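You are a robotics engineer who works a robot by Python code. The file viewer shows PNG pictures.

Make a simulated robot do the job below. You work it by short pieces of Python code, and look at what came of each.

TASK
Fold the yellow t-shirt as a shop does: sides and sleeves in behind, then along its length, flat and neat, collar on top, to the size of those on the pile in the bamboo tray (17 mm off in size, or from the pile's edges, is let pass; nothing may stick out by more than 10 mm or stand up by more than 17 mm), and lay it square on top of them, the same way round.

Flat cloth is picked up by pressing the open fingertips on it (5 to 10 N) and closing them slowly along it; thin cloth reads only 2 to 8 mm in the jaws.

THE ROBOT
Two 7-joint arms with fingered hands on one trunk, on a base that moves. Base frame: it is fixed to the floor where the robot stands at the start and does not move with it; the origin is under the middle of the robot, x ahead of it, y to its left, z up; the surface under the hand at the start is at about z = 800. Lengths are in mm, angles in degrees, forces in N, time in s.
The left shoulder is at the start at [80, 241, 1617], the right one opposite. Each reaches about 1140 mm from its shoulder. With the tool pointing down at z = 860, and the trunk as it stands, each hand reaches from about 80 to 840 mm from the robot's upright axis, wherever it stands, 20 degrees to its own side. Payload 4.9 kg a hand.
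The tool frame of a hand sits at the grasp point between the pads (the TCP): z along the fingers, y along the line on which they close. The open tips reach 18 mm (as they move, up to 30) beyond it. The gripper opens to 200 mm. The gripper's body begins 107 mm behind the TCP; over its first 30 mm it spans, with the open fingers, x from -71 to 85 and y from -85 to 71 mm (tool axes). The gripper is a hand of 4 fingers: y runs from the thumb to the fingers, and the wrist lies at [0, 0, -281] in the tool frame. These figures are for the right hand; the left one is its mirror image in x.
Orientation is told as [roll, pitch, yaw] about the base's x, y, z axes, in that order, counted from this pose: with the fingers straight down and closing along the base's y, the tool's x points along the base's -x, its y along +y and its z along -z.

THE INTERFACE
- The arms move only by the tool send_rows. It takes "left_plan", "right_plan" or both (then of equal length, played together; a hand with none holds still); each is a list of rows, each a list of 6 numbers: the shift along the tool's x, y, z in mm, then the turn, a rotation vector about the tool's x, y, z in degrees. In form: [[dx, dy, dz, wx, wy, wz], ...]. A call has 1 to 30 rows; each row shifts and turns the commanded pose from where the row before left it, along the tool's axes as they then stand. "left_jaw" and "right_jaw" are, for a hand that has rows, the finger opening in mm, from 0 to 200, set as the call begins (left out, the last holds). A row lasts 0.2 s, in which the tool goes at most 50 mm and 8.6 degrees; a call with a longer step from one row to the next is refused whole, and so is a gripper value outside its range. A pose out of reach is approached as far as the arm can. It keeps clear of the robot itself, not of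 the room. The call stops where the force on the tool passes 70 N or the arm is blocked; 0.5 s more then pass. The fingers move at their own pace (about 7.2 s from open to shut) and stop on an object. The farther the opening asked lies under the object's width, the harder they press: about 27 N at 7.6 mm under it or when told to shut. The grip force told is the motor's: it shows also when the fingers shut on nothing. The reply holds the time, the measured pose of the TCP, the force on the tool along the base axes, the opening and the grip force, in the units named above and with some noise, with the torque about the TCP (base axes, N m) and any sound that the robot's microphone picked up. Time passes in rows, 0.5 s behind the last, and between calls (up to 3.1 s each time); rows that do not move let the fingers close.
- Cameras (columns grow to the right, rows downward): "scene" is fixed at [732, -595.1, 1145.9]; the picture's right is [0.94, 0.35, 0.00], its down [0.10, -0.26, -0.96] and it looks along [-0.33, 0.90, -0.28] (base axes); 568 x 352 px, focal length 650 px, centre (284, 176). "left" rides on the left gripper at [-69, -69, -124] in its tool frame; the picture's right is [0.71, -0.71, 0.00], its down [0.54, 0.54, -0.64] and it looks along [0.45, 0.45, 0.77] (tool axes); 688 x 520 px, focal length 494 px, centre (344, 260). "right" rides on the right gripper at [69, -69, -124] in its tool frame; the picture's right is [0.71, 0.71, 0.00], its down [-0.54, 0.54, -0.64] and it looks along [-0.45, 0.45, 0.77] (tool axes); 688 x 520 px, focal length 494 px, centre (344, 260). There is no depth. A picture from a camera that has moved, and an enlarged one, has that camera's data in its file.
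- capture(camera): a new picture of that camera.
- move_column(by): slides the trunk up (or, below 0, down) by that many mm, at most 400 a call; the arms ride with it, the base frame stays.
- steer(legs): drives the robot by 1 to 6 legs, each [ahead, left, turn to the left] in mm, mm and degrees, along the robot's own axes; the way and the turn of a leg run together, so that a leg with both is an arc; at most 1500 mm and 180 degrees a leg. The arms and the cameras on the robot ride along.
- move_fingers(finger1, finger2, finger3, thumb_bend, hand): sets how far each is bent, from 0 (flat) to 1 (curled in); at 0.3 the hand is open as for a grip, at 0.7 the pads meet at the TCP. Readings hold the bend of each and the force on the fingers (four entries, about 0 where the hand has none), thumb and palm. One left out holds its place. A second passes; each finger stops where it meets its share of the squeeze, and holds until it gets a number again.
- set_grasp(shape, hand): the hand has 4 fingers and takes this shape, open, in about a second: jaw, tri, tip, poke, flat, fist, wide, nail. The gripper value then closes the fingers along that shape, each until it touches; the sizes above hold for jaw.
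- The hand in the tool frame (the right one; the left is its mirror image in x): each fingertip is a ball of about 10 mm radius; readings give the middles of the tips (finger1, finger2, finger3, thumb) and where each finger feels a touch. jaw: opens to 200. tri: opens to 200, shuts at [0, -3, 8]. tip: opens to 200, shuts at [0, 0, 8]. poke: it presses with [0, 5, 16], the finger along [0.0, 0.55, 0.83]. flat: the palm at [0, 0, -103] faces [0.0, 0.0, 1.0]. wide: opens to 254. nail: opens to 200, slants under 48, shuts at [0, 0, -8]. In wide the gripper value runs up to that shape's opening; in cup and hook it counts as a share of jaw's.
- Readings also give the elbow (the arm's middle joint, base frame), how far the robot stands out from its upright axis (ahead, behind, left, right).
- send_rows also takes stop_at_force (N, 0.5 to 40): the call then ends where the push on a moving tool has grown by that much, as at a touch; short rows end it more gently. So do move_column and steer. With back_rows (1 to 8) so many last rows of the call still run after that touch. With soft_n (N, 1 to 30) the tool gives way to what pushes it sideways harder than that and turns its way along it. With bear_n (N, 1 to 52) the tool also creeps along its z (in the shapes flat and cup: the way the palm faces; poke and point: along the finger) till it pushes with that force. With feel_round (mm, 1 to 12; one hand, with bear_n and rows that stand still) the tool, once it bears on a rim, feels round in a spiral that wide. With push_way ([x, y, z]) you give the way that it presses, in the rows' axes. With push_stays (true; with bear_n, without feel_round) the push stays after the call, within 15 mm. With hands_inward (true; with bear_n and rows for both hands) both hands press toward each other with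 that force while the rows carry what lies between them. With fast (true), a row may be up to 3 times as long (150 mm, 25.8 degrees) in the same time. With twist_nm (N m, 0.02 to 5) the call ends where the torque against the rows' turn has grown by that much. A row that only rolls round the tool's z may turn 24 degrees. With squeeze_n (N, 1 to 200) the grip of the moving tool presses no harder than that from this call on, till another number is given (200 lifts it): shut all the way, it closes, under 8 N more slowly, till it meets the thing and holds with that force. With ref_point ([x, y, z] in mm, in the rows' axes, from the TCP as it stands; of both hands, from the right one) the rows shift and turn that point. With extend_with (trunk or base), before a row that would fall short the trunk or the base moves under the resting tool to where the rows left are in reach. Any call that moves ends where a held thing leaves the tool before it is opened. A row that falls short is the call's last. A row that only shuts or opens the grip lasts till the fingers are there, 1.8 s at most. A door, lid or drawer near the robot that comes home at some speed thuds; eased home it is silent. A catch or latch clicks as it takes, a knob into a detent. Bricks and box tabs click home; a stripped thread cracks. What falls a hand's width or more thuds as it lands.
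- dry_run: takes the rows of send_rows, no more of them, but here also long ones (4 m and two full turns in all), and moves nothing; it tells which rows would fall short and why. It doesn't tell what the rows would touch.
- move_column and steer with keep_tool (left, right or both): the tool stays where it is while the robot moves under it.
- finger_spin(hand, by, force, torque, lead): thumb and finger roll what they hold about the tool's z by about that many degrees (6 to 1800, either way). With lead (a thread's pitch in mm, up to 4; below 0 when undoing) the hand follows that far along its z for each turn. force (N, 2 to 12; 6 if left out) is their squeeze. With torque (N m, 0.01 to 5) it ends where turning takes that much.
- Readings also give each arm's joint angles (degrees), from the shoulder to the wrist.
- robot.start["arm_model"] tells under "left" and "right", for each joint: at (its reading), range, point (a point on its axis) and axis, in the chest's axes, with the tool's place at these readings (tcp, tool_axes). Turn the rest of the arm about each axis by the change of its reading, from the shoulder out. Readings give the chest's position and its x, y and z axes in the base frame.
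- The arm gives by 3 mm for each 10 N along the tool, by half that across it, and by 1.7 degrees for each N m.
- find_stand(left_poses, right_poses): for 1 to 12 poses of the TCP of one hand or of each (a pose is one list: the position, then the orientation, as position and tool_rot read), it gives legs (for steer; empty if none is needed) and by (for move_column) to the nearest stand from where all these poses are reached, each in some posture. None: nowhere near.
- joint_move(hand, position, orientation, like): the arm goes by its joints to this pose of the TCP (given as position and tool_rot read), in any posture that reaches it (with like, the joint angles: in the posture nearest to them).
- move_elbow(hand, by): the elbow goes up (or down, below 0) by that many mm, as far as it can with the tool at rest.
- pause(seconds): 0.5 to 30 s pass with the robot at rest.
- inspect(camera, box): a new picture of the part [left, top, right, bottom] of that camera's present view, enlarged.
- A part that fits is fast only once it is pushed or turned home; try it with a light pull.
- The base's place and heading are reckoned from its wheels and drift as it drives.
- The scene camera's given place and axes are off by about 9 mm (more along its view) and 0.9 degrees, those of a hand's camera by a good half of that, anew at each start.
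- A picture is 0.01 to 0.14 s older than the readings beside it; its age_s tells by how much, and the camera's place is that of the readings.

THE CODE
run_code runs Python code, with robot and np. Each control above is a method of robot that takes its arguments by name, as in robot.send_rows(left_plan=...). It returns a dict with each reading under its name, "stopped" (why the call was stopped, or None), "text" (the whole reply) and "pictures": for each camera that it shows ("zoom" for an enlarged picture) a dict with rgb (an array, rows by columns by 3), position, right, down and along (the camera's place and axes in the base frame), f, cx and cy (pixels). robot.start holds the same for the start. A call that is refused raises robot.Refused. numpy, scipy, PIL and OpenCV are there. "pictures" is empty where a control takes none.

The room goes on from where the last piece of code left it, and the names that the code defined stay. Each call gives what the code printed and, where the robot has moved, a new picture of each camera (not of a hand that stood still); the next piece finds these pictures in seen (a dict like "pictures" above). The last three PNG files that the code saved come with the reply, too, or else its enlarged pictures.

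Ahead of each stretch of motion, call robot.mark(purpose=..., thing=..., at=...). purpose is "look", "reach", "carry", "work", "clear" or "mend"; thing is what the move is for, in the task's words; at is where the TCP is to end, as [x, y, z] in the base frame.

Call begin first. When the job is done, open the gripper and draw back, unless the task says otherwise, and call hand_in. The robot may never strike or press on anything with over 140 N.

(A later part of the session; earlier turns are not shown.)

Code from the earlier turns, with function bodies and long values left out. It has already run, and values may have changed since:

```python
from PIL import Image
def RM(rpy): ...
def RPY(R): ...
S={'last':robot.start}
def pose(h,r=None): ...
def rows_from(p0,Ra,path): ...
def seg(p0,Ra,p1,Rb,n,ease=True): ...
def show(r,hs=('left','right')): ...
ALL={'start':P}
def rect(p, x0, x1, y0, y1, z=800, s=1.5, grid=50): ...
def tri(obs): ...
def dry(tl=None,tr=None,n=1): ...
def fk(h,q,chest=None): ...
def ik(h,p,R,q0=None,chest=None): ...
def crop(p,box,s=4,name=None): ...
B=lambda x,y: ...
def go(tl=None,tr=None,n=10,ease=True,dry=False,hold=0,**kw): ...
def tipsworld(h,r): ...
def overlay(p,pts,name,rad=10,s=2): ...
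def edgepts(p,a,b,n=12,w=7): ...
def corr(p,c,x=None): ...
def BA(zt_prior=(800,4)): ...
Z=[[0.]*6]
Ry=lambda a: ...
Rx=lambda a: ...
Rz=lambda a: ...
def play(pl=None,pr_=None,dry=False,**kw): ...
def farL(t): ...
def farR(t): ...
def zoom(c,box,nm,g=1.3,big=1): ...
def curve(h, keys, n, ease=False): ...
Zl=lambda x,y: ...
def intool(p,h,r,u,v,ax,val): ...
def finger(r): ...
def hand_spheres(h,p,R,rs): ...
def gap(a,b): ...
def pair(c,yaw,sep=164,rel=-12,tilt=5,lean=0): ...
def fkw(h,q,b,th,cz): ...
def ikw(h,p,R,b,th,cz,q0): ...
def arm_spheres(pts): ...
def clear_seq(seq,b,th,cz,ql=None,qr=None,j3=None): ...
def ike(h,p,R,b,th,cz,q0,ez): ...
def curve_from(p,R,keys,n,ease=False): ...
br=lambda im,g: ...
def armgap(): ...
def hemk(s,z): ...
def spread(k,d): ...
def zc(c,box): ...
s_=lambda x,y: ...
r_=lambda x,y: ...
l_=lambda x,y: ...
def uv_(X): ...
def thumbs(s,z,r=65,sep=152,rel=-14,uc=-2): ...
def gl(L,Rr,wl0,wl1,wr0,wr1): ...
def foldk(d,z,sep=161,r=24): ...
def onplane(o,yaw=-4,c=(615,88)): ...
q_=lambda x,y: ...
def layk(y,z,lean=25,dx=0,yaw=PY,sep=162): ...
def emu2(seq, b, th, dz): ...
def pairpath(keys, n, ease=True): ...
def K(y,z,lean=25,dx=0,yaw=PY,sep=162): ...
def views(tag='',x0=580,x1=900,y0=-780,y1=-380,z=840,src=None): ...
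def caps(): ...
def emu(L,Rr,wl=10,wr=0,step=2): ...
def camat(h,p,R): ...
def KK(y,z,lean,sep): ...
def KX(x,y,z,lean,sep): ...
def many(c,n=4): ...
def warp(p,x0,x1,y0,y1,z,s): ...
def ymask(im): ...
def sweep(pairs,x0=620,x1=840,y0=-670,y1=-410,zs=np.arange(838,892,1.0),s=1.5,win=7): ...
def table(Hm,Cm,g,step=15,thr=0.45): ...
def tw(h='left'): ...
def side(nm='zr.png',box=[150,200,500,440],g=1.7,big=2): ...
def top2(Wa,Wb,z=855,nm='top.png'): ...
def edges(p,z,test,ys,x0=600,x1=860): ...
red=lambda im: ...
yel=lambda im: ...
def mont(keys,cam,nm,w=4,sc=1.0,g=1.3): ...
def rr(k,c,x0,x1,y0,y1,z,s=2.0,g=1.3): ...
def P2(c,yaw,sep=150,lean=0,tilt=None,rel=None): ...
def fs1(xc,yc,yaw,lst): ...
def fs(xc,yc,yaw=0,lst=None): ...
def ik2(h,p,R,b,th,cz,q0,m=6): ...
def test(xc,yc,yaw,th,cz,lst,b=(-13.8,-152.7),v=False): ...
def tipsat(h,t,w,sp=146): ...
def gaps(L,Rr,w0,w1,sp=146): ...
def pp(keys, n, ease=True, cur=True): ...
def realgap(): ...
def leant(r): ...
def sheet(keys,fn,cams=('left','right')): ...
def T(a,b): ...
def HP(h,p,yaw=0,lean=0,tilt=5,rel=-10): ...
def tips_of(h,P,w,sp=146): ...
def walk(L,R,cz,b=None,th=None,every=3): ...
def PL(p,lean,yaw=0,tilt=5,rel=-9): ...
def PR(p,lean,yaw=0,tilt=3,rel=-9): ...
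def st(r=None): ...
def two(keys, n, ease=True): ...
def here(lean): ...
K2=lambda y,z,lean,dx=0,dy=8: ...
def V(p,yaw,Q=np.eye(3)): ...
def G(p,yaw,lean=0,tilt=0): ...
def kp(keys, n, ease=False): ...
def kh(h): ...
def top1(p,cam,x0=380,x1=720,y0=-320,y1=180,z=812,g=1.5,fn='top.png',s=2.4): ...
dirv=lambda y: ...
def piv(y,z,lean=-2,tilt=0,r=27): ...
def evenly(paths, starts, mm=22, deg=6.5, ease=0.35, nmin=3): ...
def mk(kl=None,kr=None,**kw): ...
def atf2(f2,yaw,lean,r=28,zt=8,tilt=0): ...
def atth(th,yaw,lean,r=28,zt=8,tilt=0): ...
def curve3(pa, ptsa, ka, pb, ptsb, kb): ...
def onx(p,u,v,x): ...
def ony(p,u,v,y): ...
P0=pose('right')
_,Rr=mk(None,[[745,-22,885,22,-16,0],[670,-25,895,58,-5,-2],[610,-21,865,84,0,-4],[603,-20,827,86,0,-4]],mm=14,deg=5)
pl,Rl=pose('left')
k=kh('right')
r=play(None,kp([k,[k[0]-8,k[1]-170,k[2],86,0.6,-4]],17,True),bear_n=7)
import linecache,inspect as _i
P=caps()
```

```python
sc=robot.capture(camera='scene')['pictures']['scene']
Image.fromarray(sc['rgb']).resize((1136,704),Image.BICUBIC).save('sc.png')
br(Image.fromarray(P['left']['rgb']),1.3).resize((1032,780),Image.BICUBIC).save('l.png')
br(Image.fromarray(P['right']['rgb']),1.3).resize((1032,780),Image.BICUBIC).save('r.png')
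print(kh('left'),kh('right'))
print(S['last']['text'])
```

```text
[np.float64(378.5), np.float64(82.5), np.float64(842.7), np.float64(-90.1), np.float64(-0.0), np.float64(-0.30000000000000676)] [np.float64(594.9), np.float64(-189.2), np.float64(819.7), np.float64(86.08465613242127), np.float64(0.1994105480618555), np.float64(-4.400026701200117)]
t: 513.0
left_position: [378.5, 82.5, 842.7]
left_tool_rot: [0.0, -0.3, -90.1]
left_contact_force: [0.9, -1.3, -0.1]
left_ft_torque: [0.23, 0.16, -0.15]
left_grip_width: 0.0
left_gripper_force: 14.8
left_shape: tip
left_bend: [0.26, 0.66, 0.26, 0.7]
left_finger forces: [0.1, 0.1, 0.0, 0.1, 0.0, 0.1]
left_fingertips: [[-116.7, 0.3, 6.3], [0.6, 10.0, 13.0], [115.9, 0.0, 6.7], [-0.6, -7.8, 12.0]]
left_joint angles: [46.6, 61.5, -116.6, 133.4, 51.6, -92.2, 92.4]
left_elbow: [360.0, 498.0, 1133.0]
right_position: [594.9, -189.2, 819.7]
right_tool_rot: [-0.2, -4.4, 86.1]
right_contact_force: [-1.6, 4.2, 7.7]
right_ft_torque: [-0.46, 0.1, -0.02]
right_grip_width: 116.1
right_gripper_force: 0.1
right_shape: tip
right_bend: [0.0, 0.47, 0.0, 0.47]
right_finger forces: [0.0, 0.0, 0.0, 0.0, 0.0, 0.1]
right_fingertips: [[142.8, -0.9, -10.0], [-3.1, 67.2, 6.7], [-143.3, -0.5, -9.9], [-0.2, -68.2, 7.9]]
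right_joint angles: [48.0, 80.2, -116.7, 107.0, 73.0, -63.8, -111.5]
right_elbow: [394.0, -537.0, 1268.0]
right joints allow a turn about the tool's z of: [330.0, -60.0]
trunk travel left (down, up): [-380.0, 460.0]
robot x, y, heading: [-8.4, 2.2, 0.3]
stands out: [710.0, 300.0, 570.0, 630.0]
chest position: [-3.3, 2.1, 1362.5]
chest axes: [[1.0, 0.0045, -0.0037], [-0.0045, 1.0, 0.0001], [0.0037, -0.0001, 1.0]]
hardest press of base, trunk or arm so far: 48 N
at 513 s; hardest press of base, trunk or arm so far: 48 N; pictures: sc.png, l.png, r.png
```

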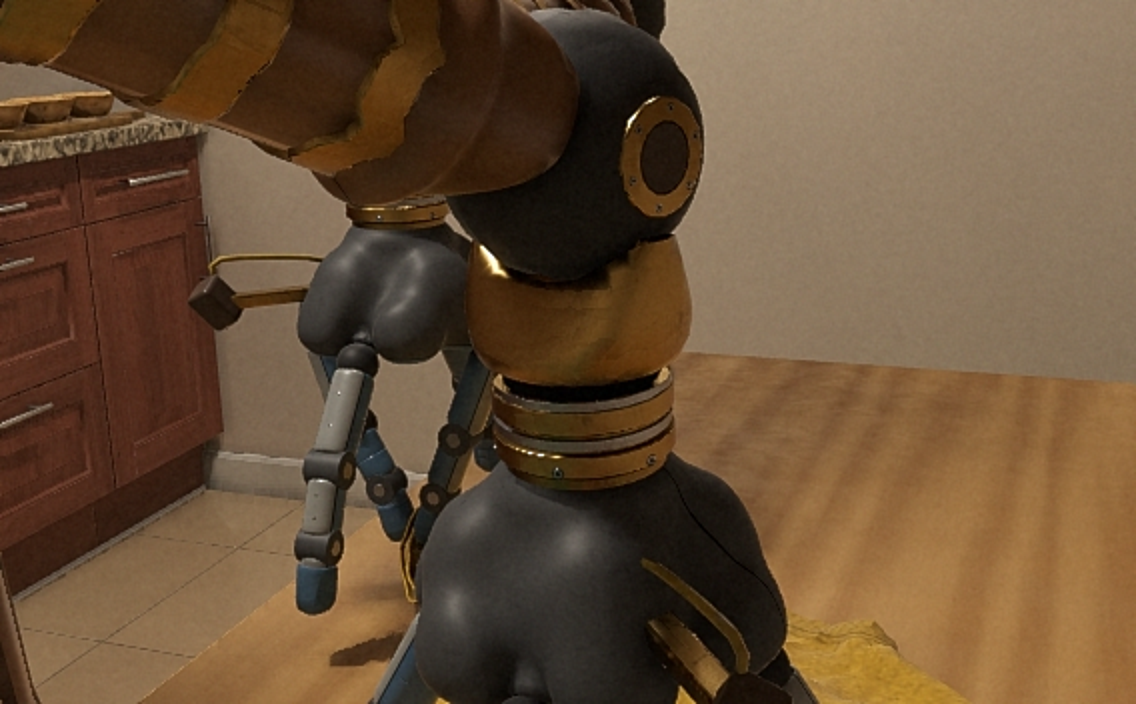

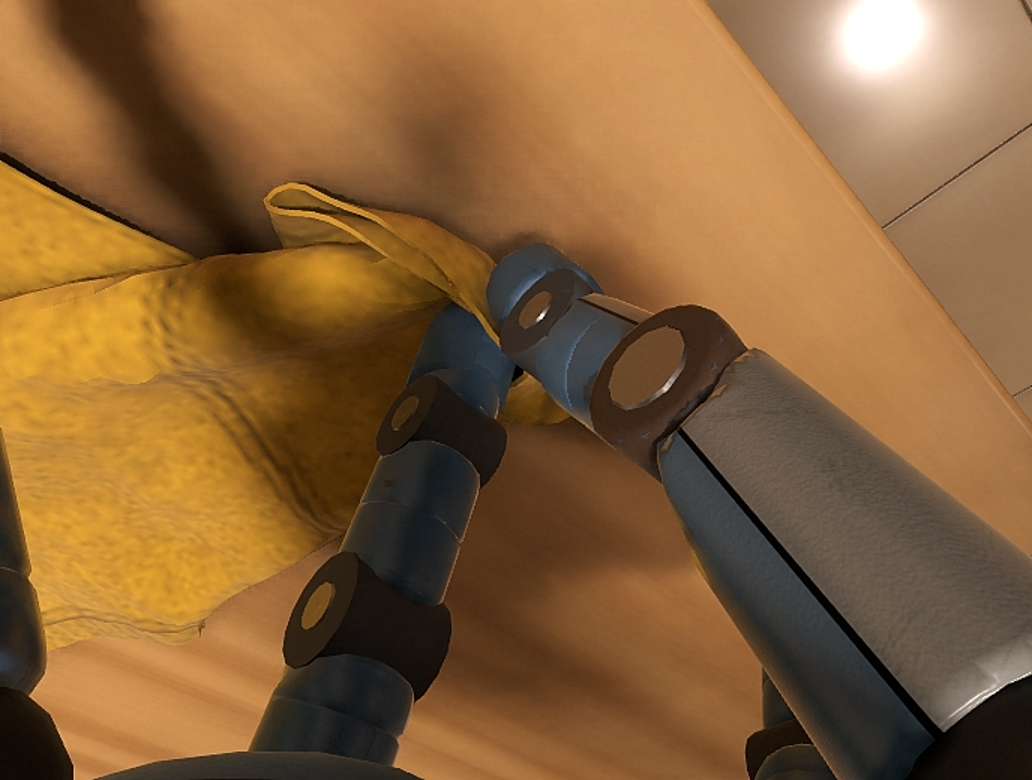

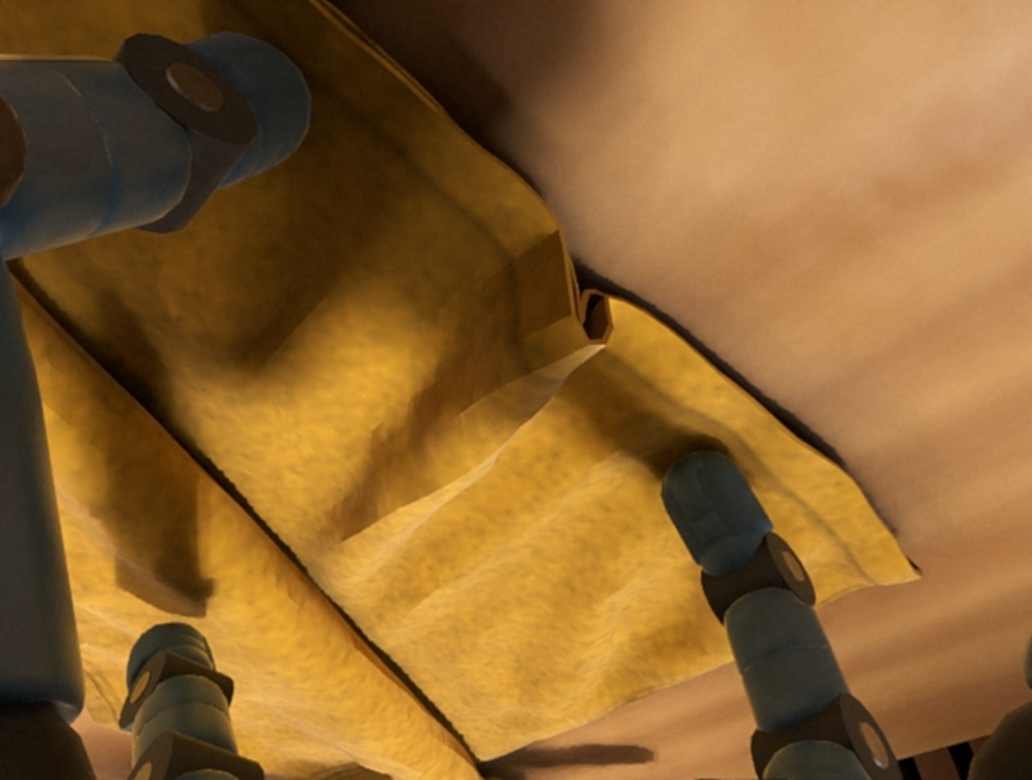

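```python
qa=top1(P['left'],'left',320,860,-260,260,805,1.3,'tl.png',1.8)
qb=top1(P['right'],'right',320,860,-260,260,805,1.3,'tr.png',1.8)
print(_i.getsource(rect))
for k in sorted(linecache.cache,key=lambda s:(len(s),s)):
    if k.startswith('code'): last=k
print(last)
ks=[k for k in sorted(linecache.cache,key=lambda s:(len(s),s)) if k.startswith('code')]
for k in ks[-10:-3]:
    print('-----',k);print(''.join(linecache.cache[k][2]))
```

```text
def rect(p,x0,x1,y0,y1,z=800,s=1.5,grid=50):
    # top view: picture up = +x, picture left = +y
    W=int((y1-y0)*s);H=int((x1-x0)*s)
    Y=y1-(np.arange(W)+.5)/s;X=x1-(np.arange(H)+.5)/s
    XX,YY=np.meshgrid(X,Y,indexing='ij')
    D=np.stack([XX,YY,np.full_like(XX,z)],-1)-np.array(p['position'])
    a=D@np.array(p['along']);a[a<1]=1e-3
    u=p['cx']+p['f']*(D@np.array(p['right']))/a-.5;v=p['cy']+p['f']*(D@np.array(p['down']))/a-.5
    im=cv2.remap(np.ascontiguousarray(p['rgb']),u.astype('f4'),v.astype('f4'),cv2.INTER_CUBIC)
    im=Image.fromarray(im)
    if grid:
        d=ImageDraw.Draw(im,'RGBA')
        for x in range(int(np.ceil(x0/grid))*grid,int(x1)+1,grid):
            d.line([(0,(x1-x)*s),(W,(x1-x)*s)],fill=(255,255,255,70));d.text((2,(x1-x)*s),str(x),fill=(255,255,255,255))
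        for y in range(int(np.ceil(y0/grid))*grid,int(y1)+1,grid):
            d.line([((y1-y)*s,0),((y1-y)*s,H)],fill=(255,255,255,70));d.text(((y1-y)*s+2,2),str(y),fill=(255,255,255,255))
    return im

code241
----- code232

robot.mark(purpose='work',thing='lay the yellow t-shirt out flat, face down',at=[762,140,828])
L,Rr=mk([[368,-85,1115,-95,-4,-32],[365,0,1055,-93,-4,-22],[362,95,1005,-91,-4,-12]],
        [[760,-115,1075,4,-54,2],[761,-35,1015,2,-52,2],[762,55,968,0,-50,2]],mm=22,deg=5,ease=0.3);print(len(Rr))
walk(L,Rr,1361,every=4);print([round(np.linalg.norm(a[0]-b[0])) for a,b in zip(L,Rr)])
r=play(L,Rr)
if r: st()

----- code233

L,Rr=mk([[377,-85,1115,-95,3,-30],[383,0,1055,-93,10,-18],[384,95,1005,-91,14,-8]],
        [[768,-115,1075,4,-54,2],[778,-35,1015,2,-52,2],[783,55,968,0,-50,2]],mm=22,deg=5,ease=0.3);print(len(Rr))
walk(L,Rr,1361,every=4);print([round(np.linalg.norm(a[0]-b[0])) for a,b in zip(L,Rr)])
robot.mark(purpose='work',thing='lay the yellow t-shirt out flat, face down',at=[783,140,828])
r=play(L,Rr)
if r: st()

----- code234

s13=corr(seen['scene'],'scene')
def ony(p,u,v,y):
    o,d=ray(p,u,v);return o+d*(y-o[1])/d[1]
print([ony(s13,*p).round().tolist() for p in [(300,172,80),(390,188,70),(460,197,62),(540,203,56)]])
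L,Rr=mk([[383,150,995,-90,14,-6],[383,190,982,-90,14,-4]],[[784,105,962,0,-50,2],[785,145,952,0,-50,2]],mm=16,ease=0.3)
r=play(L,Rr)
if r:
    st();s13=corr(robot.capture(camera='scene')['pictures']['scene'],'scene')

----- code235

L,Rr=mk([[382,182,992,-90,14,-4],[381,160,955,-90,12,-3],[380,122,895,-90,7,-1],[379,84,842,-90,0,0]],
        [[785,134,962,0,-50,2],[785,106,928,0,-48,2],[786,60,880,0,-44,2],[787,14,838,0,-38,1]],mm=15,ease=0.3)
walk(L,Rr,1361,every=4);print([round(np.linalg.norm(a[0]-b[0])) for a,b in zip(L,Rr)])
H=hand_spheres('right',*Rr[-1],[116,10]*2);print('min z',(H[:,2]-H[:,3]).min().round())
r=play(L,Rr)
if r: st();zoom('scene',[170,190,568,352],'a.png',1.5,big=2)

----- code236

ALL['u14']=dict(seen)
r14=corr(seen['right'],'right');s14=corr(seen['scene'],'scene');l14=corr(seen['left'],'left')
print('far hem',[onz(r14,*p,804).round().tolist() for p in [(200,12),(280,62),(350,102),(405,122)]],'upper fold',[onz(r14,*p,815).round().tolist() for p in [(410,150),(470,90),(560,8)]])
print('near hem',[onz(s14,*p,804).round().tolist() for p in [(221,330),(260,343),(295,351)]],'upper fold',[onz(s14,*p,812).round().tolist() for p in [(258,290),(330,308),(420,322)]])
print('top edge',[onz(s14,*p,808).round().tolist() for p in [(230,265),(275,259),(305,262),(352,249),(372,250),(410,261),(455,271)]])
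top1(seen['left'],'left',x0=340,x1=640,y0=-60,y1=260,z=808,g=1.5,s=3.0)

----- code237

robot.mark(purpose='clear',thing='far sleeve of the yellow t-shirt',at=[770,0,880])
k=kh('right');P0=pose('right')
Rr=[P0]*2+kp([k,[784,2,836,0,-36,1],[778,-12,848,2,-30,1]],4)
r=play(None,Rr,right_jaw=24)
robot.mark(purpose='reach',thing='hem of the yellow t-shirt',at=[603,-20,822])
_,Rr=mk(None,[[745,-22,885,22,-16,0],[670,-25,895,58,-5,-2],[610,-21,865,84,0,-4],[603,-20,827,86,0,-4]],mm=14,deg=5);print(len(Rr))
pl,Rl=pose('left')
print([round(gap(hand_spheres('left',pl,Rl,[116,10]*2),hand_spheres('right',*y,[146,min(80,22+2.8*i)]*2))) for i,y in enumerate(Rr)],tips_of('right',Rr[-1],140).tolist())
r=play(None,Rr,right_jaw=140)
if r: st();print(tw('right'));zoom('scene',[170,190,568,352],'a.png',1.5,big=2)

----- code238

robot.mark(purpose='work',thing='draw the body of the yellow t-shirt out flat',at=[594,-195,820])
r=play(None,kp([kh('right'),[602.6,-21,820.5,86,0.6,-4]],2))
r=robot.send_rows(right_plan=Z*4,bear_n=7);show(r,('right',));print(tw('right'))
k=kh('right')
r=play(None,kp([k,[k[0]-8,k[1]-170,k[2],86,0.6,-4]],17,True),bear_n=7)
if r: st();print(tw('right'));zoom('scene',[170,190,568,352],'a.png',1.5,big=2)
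at 513 s; hardest press of base, trunk or arm so far: 48 N; pictures: tl.png, tr.png
```

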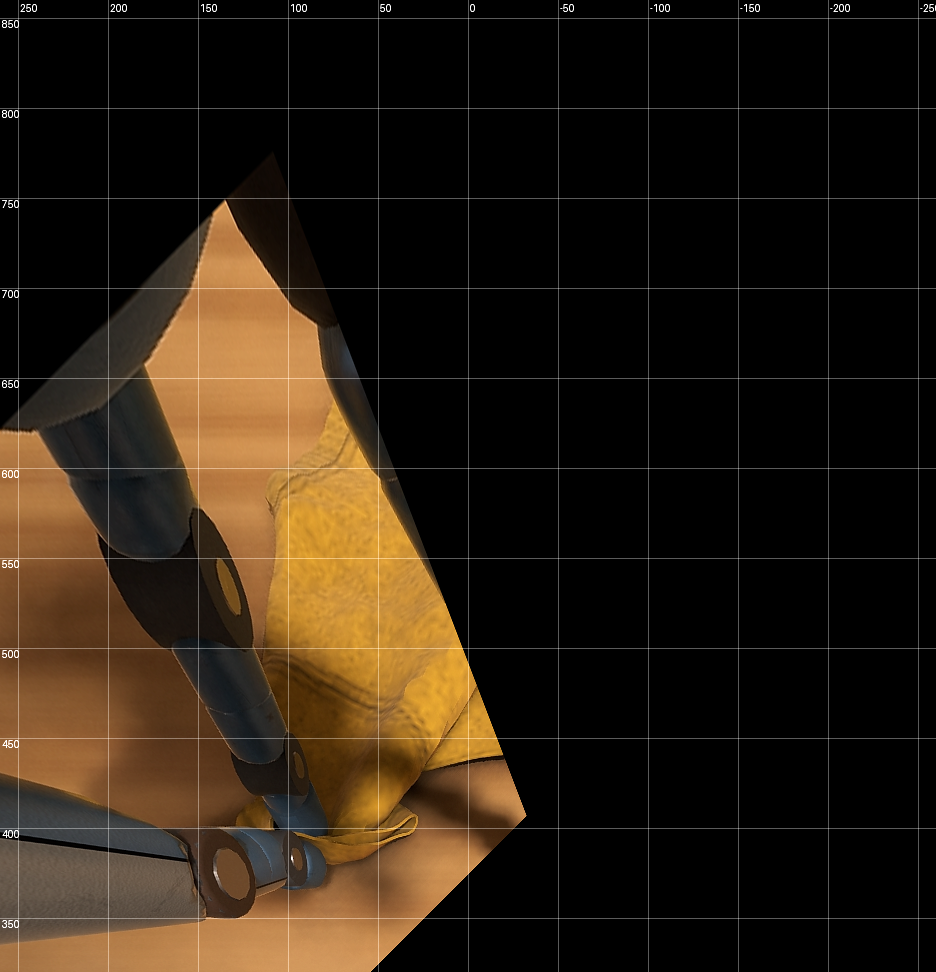

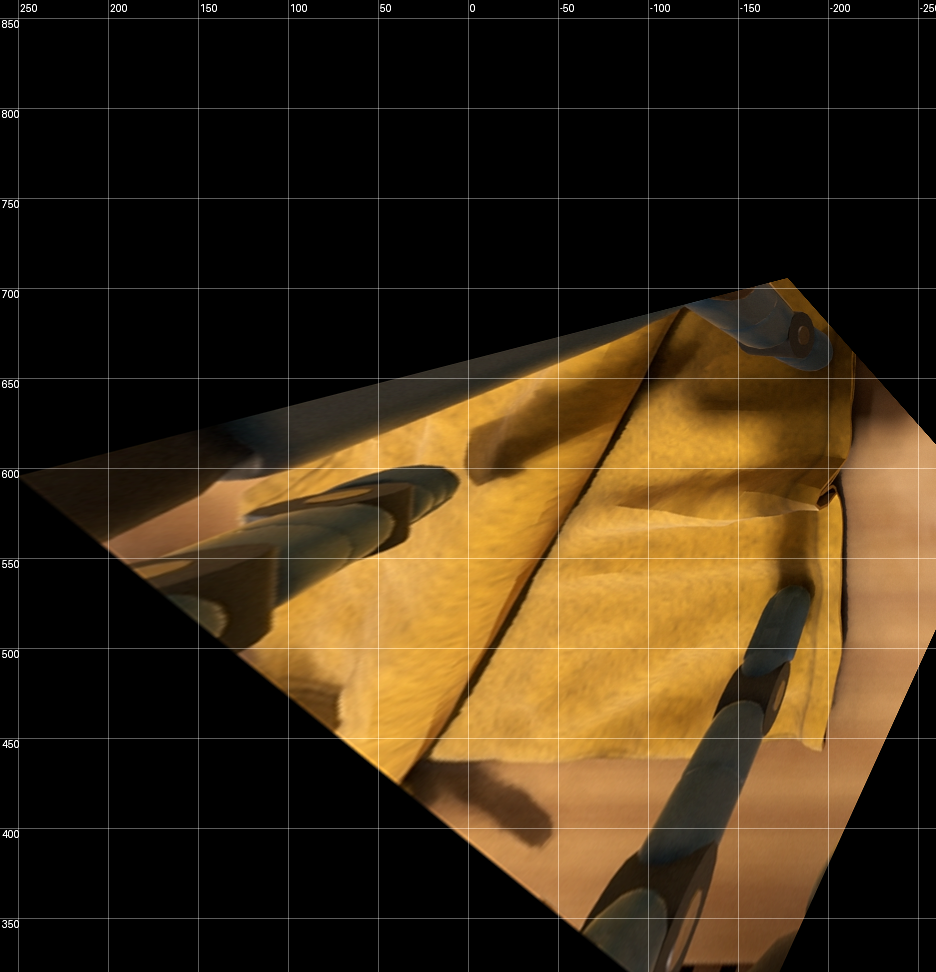

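```python
robot.mark(purpose='clear',thing='near sleeve of the yellow t-shirt',at=[366,86,850])
L,_=mk([[372,85,833,-92,0,0],[366,88,826,-94,0,0]],None,mm=8,ease=0.3)
L2=[L[-1]]*2+kp([[366,88,826,-94,0,0],[362,89,832,-95,0,0],[362,92,852,-96,0,0]],4)
walk(L+L2,None,1362,every=4)
r=play(L)
r=play(L2,left_jaw=30)
robot.mark(purpose='reach',thing='shoulders of the yellow t-shirt',at=[599,47,830])
L,_=mk([[400,100,900,-100,0,0],[480,100,935,-108,0,0],[545,85,930,-115,0,0]],None,mm=14,ease=0.2);print(len(L))
walk(L,None,1362,every=5)
HR=hand_spheres('right',*pose('right'),[146,68]*2)
print([round(gap(hand_spheres('left',*x,[146,min(90,25+2.8*i)]*2),HR)) for i,x in enumerate(L)])
r=play(L,left_jaw=150)
if r:
    st();ALL['v1']=dict(seen) if 'left' in seen else None
    P=caps();qa=top1(P['left'],'left',320,860,-260,260,805,1.3,'tl.png',1.8)
```

```text
0 l e0 elb[360, 499, 1133] q[47, 61, -117, 133, 51, -91, 91] 
4 l e0 elb[358, 502, 1134] q[47, 62, -120, 133, 50, -90, 89] 
8 l e0 elb[363, 507, 1146] q[47, 63, -118, 136, 52, -92, 89] 
t 514.0 stopped None
left pos [365.9, 88.1, 826.1] rot [-0.1, 0.1, -93.9] F [0.2, -1.7, 1.9] w 0.0 gf 15.6 ff [0.0, 0.0, 0.0, 0.0, 0.0, 0.0] 
   tips [[-116.7, 0.3, 6.3], [0.6, 10.0, 13.0], [115.9, 0.0, 6.7], [-0.6, -7.8, 12.0]] q [47.1, 61.7, -119.9, 133.4, 49.7, -90.5, 89.7]
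right pos [595.0, -189.4, 819.7] rot [-0.2, -4.3, 86.1] F [-2.1, 3.8, 8.5] w 115.7 gf 0.5 ff [0.0, 0.1, 0.0, 0.1, 0.0, 0.1] 
   tips [[144.5, 0.0, -12.0], [-3.1, 67.2, 6.7], [-143.3, -0.5, -9.9], [-0.2, -66.6, 7.4]] q [48.0, 80.2, -116.7, 107.0, 73.0, -63.8, -111.4]
t 515.8 stopped None
left pos [361.7, 92.1, 851.3] rot [-0.2, 0.0, -95.9] F [0.3, -1.8, 0.4] w 30.7 gf 0.1 ff [0.0, 0.1, 0.1, 0.1, 0.0, 0.0] 
   tips [[-146.3, -0.1, -12.5], [0.1, 24.7, 7.4], [145.1, -1.1, -13.2], [0.0, -25.1, 8.1]] q [47.3, 63.1, -117.9, 136.3, 52.1, -92.3, 88.9]
right pos [595.1, -189.4, 819.7] rot [-0.2, -4.3, 86.1] F [-2.0, 3.7, 8.7] w 115.7 gf 0.4 ff [0.0, 0.0, 0.0, 0.1, 0.1, 0.0] 
   tips [[139.3, -0.5, -7.0], [-3.1, 67.2, 6.7], [-143.3, -0.5, -9.9], [-0.2, -66.6, 7.4]] q [47.9, 80.2, -116.7, 107.0, 73.0, -63.8, -111.5]
16
0 l e0 elb[363, 509, 1150] q[47, 64, -117, 136, 54, -92, 88] 
5 l e0 elb[383, 514, 1187] q[46, 68, -108, 135, 63, -93, 80] 
10 l e0 elb[404, 507, 1219] q[44, 72, -102, 127, 69, -92, 66] 
15 l e0 elb[427, 482, 1230] q[39, 73, -100, 117, 71, -89, 54] 
[187, 185, 183, 181, 178, 175, 172, 166, 159, 152, 145, 137, 130, 122, 114, 107]
t 519.5 stopped None
left pos [545.2, 84.3, 931.0] rot [0.0, 0.3, -115.0] F [0.3, -1.1, 0.5] w 149.9 gf 0.1 ff [0.1, 0.0, 0.1, 0.0, 0.0, 0.0] 
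   tips [[-146.3, -0.1, -12.5], [-0.1, 84.0, 8.3], [145.1, -1.1, -13.2], [-0.2, -83.7, 8.3]] q [38.9, 74.3, -99.7, 117.6, 71.2, -89.1, 55.0]
right pos [595.1, -189.5, 819.8] rot [-0.2, -4.3, 86.1] F [-1.9, 3.6, 8.4] w 115.5 gf 0.2 ff [0.0, 0.0, 0.0, 0.1, 0.0, 0.1] 
   tips [[139.3, -0.5, -7.0], [-3.1, 67.2, 6.7], [-143.3, -0.5, -9.9], [-0.2, -66.6, 7.4]] q [48.0, 80.3, -116.7, 107.1, 72.9, -63.8, -111.4]
elbows [428.0, 483.0, 1234.0] [394.0, -537.0, 1269.0] chest [-2.7, 2.0, 1362.3] base [-8.4, 2.2, 0.3] []
at 519 s; hardest press of base, trunk or arm so far: 48 N; pictures: scene, left, tl.png
```

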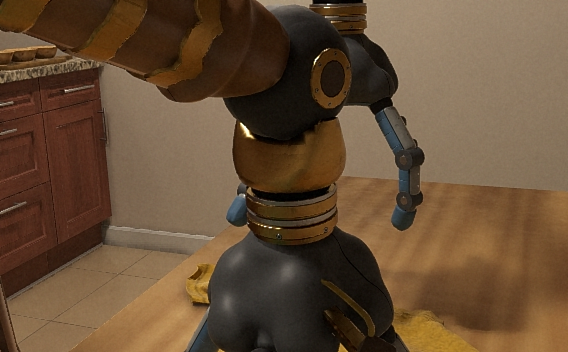

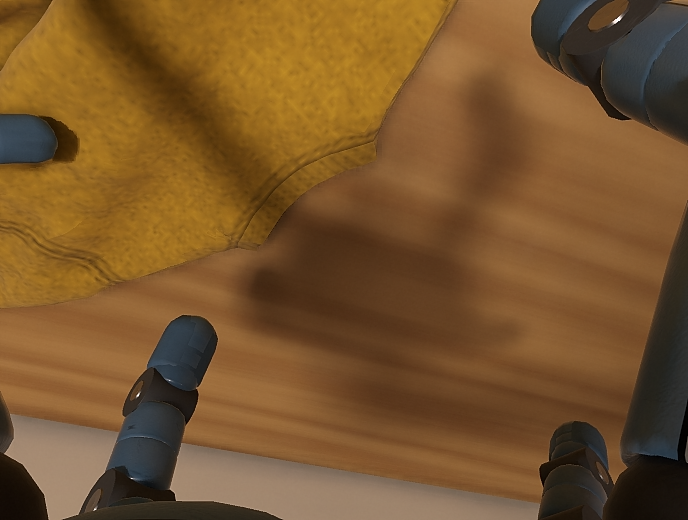

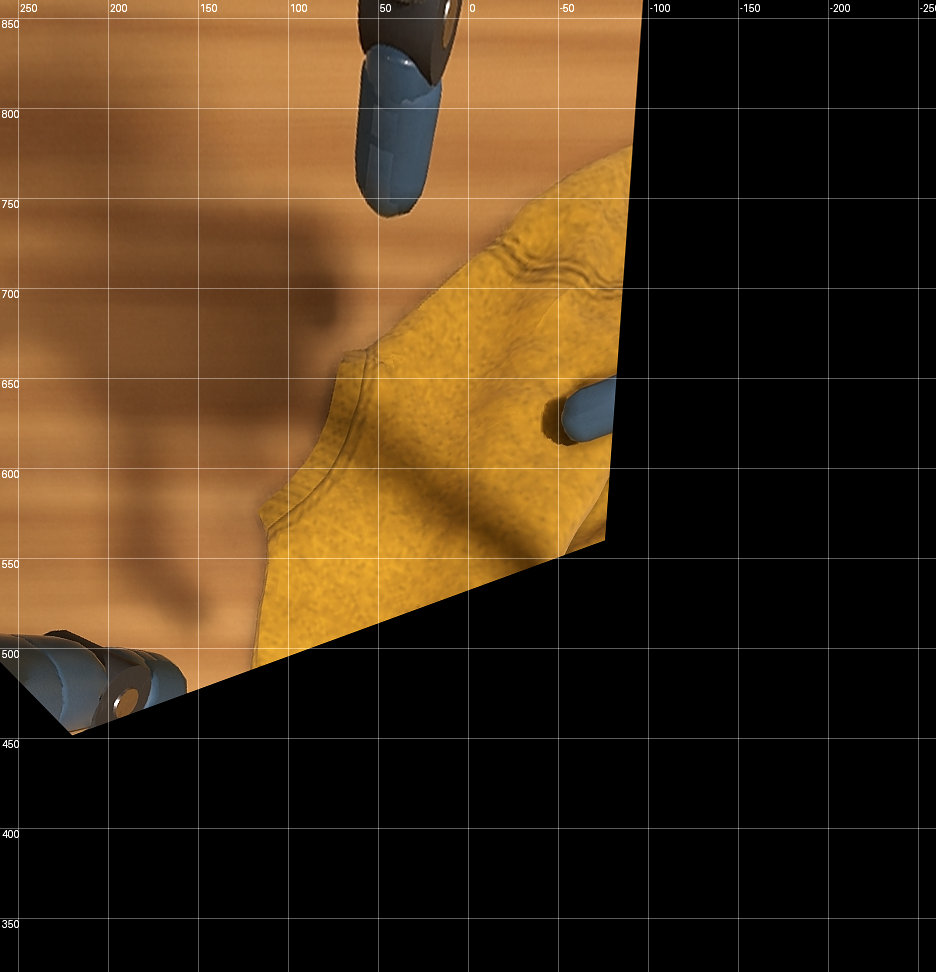

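```python
robot.mark(purpose='reach',thing='shoulders of the yellow t-shirt',at=[598,54,822])
L,_=mk([[580,65,885,-117,0,-1],[596,55,845,-118,0,-3],[598,54,823,-118,0,-3]],None,mm=13,ease=0.4);print(len(L))
HR=hand_spheres('right',*pose('right'),[146,80]*2)
print([round(gap(hand_spheres('left',*x,[146,80]*2),HR)) for i,x in enumerate(L)],tips_of('left',L[-1],136).tolist())
Ld=kp([[598,54,819,-118,0,-3],[605,178,819,-92,0,-3]],16,True)
print([round(gap(hand_spheres('left',*x,[146,80]*2),HR)) for i,x in enumerate(Ld)])
walk(L+Ld,None,1362,every=6)
r=play(L,[pose('right')]*len(L),left_jaw=136,right_jaw=164)
if r:
    r=robot.send_rows(left_plan=Z*4,bear_n=5);show(r);print(tw('left'),tw('right'))
```

```text
10
[98, 90, 83, 76, 67, 58, 50, 43, 39, 37] [[666.7, 183.3, 827.3], [666.7, 17.0, 815.0], [529.8, -74.2, 842.6], [528.9, 90.2, 815.0]]
[36, 34, 32, 31, 29, 28, 26, 24, 24, 26, 30, 36, 41, 47, 52, 56]
0 l e0 elb[431, 477, 1232] q[38, 74, -100, 115, 71, -88, 53] 
6 l e0 elb[437, 445, 1199] q[34, 69, -102, 103, 69, -82, 44] 
12 l e0 elb[425, 450, 1180] q[36, 67, -104, 100, 67, -79, 44] 
18 l e0 elb[396, 490, 1176] q[42, 67, -105, 102, 66, -79, 51] 
24 l e0 elb[369, 521, 1174] q[48, 66, -105, 103, 65, -80, 57] 
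25 l e0 elb[366, 523, 1174] q[49, 66, -105, 103, 65, -80, 57] 
t 523.6 stopped None
left pos [597.9, 54.4, 823.3] rot [0.3, -3.2, -118.1] F [1.2, -0.9, 0.2] w 136.9 gf 0.0 ff [0.0, 0.0, 0.0, 0.1, 0.0, 0.0] 
   tips [[-142.7, 0.4, -10.5], [0.1, 78.3, 8.5], [146.1, 0.8, -13.2], [0.4, -77.1, 8.4]] q [34.2, 67.1, -103.3, 100.8, 66.7, -79.8, 42.4]
right pos [594.7, -189.3, 820.8] rot [0.2, -4.4, 86.0] F [-2.2, 1.8, 1.1] w 137.3 gf 0.6 ff [0.0, 0.0, 0.0, 0.0, 0.1, 0.0] 
   tips [[143.1, 0.2, -10.6], [0.0, 77.9, 9.7], [-143.3, -0.5, -9.9], [-0.3, -77.8, 7.7]] q [48.0, 80.3, -116.5, 107.1, 73.5, -64.1, -111.6]
t 524.7 stopped None
left pos [597.7, 54.1, 820.1] rot [0.4, -3.2, -118.1] F [1.1, -0.1, 4.3] w 136.9 gf 0.2 ff [0.1, 0.0, 0.1, 0.1, 0.1, 0.1] 
   tips [[-144.1, -0.4, -10.9], [0.1, 78.3, 8.5], [146.1, 0.8, -13.2], [0.4, -77.1, 8.4]] q [34.2, 66.8, -103.5, 100.6, 66.3, -79.6, 42.3]
right pos [594.6, -189.4, 820.8] rot [0.2, -4.4, 86.0] F [-2.0, 1.9, 1.2] w 137.3 gf 0.5 ff [0.1, 0.0, 0.0, 0.1, 0.0, 0.0] 
   tips [[143.2, 0.8, -11.1], [0.0, 77.9, 9.7], [-144.1, 0.4, -11.8], [-0.3, -77.8, 7.7]] q [48.0, 80.3, -116.5, 107.1, 73.5, -64.0, -111.6]
[[529.8 -72.1 839. ]
 [666.7  16.9 812.2]
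 [667.4 183.1 825.1]
 [529.7  90.3 811.2]] [[ 583.8 -332.6  820.9]
 [ 516.9 -183.2  811.4]
 [ 604.2  -47.   843.6]
 [ 672.2 -193.9  812.9]]
at 525 s; hardest press of base, trunk or arm so far: 48 N; pictures: scene, right, left
```

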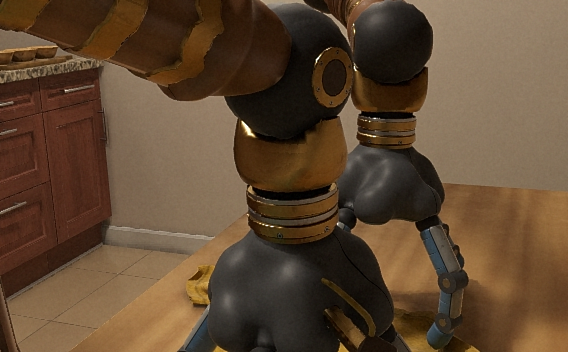

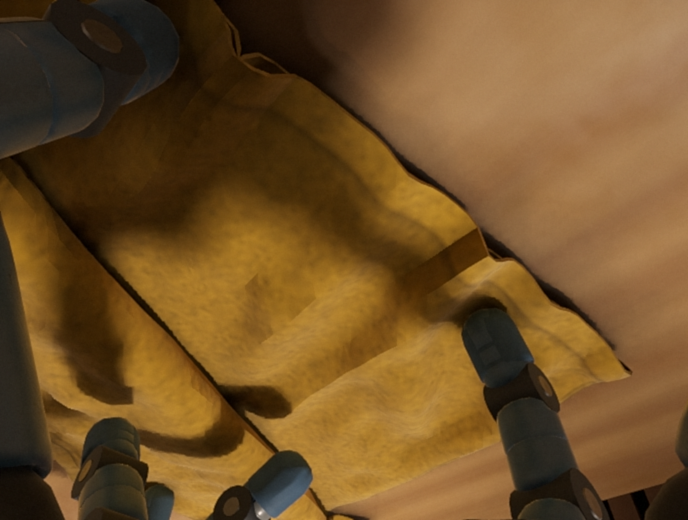

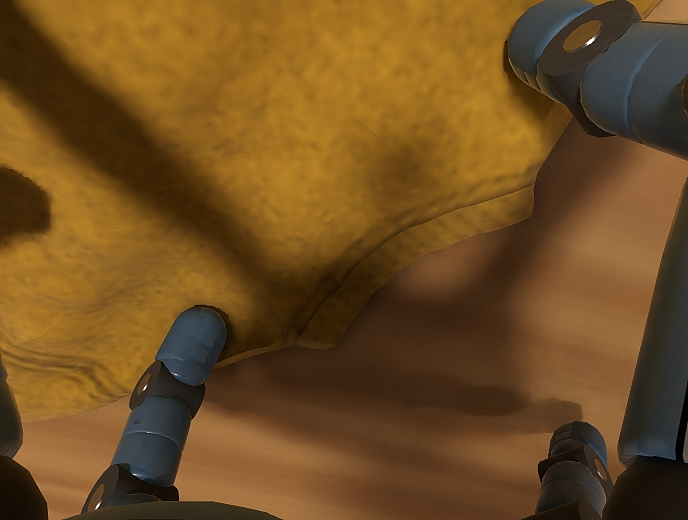

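```python
robot.mark(purpose='work',thing='draw the yellow t-shirt out flat',at=[605,172,820])
k=kh('left')
Ld=[pose('left')]*3+kp([k,[604.5,170,k[2],-92,0,-3]],15,True)
r=play(Ld,[pose('right')]*len(Ld),bear_n=6,right_jaw=142)
if r:
    st();print(tw('left'),tw('right'))
    P=caps();qa=top1(P['left'],'left',320,860,-260,260,803,1.3,'tl.png',1.8);qb=top1(P['right'],'right',320,860,-260,260,803,1.3,'tr.png',1.8)
```

```text
t 529.2 stopped None
left pos [604.7, 168.8, 819.8] rot [0.0, -3.1, -92.2] F [-0.7, -2.0, 7.3] w 101.0 gf 0.2 ff [0.1, 0.1, 0.1, 0.0, 0.0, 0.1] 
   tips [[-143.1, -0.2, -10.6], [-1.6, 59.2, 6.9], [138.5, 0.7, -7.1], [0.2, -58.6, 8.2]] q [48.9, 64.1, -103.1, 104.3, 63.1, -82.1, 57.1]
right pos [595.0, -189.6, 820.9] rot [-0.5, -4.0, 86.1] F [-2.1, -0.1, 4.8] w 142.8 gf 0.0 ff [0.2, 0.0, 0.0, 0.0, 0.1, 0.0] 
   tips [[145.7, 0.2, -12.7], [-0.4, 81.6, 8.3], [-146.6, -0.3, -13.0], [0.1, -80.0, 7.4]] q [47.9, 80.4, -116.7, 107.4, 72.5, -64.1, -110.8]
elbows [362.0, 518.0, 1159.0] [395.0, -537.0, 1269.0] chest [-3.1, 1.9, 1362.3] base [-8.4, 2.2, 0.3] []
[[599.   26.6 838.1]
 [663.8 164.6 813. ]
 [610.7 307.4 819.4]
 [546.1 170.8 811.6]] [[ 584.7 -335.5  823.4]
 [ 513.7 -183.   811.9]
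 [ 605.1  -44.6  844.1]
 [ 674.9 -194.7  814.2]]
at 529 s; hardest press of base, trunk or arm so far: 48 N; pictures: scene, right, left, tl.png, tr.png
```

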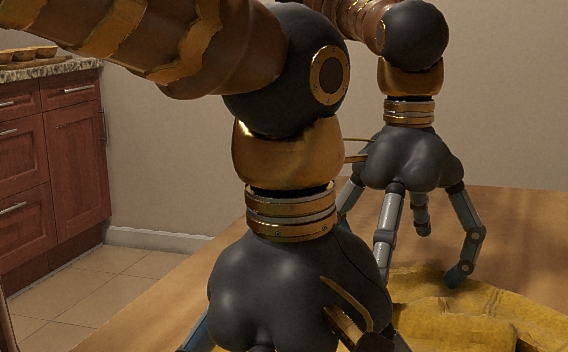

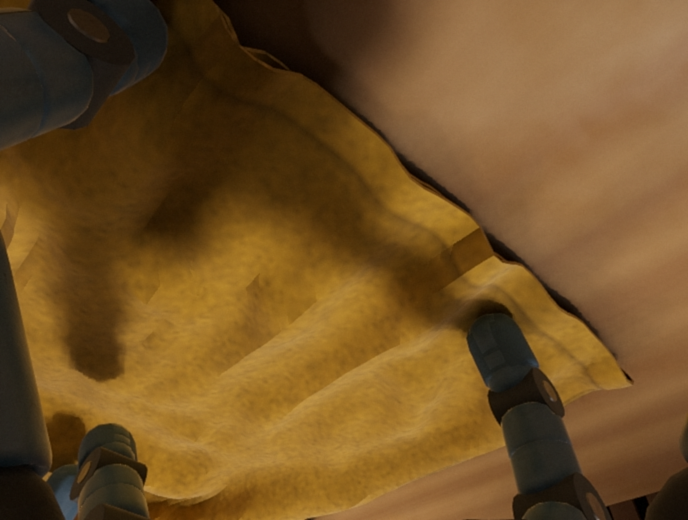

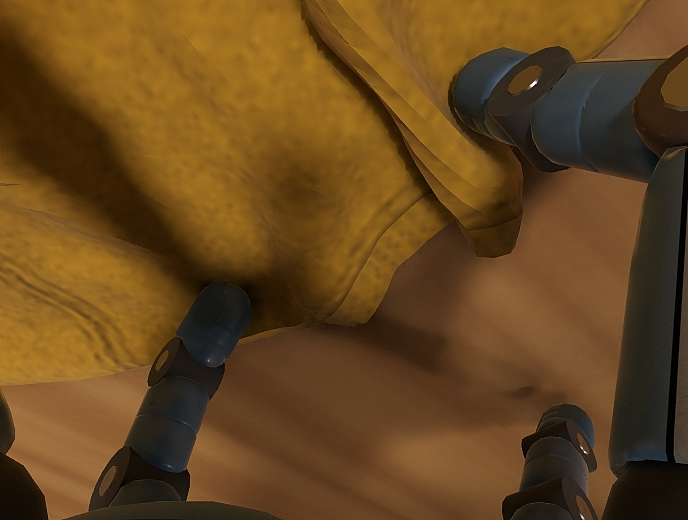

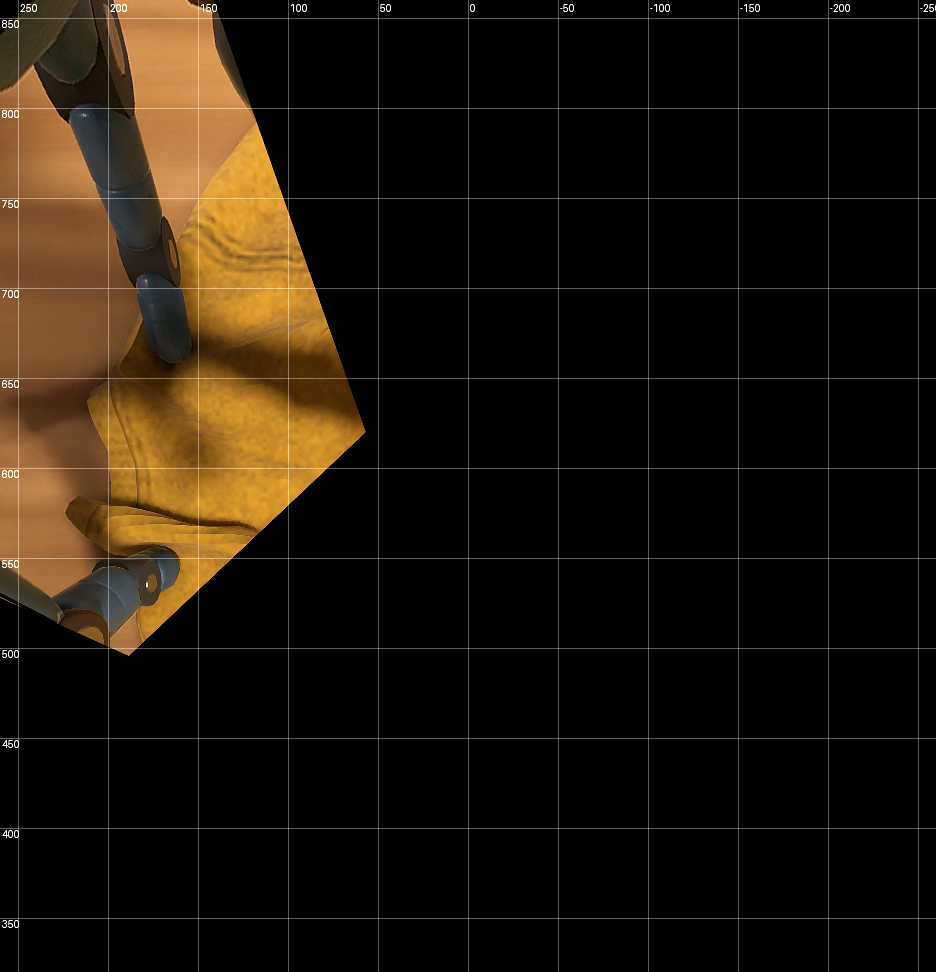

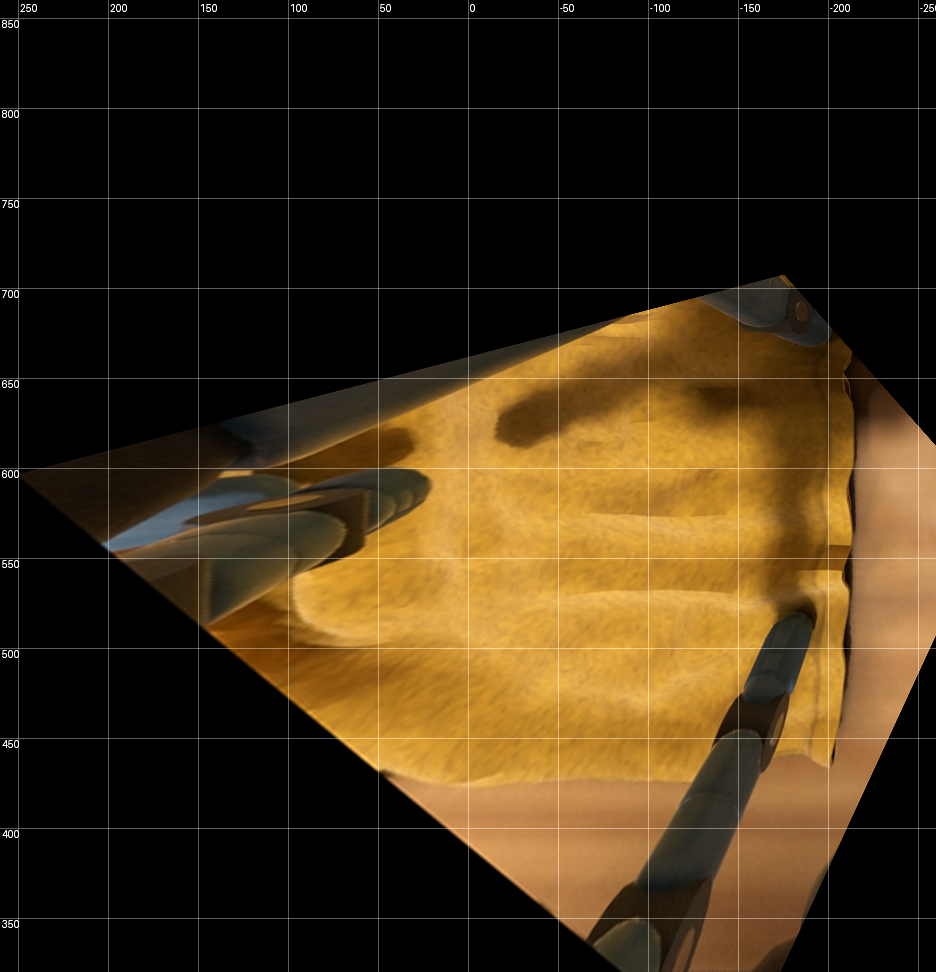

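```python
k=kh('left')
Ld=kp([k,[605,188,k[2],-91,0,-3]],9,True)
r=play(Ld,[pose('right')]*len(Ld),bear_n=5,left_jaw=168)
if r:
    st();print(tw('left'),tw('right'))
    P=caps();qa=top1(P['left'],'left',320,860,-260,260,803,1.3,'tl.png',1.8);qb=top1(P['right'],'right',320,860,-260,260,803,1.3,'tr.png',1.8)
    zoom('scene',[330,220,568,352],'a.png',1.5,big=1.5)
```

```text
t 531.6 stopped None
left pos [606.2, 189.2, 819.9] rot [0.2, -2.8, -90.8] F [0.4, -2.7, 4.0] w 126.0 gf 2.0 ff [0.1, 0.0, 0.1, 0.1, 0.0, 0.0] 
   tips [[-127.6, -0.2, 0.7], [-2.5, 74.0, 7.9], [124.1, -0.8, 1.6], [0.4, -72.5, 7.4]] q [51.0, 64.3, -103.3, 104.6, 62.9, -82.3, 56.7]
right pos [594.9, -189.4, 820.9] rot [-0.4, -4.0, 86.1] F [-2.3, -0.2, 5.6] w 142.8 gf 0.0 ff [0.1, 0.0, 0.0, 0.0, 0.0, 0.0] 
   tips [[145.7, 0.2, -12.7], [-0.4, 81.6, 8.3], [-146.6, -0.3, -13.0], [0.1, -80.0, 7.4]] q [47.9, 80.4, -116.7, 107.4, 72.6, -64.1, -110.8]
elbows [351.1, 529.1, 1160.0] [395.0, -537.0, 1269.0] chest [-2.8, 2.0, 1362.2] base [-8.4, 2.2, 0.3] []
[[604.2  61.7 825.4]
 [680.2 185.3 812.4]
 [607.1 313.1 812.2]
 [533.7 190.2 812.2]] [[ 584.7 -335.3  823.4]
 [ 513.6 -182.8  812.1]
 [ 605.   -44.4  844.1]
 [ 674.8 -194.5  814.1]]
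at 532 s; hardest press of base, trunk or arm so far: 48 N; pictures: scene, left, tl.png, tr.png, a.png
```

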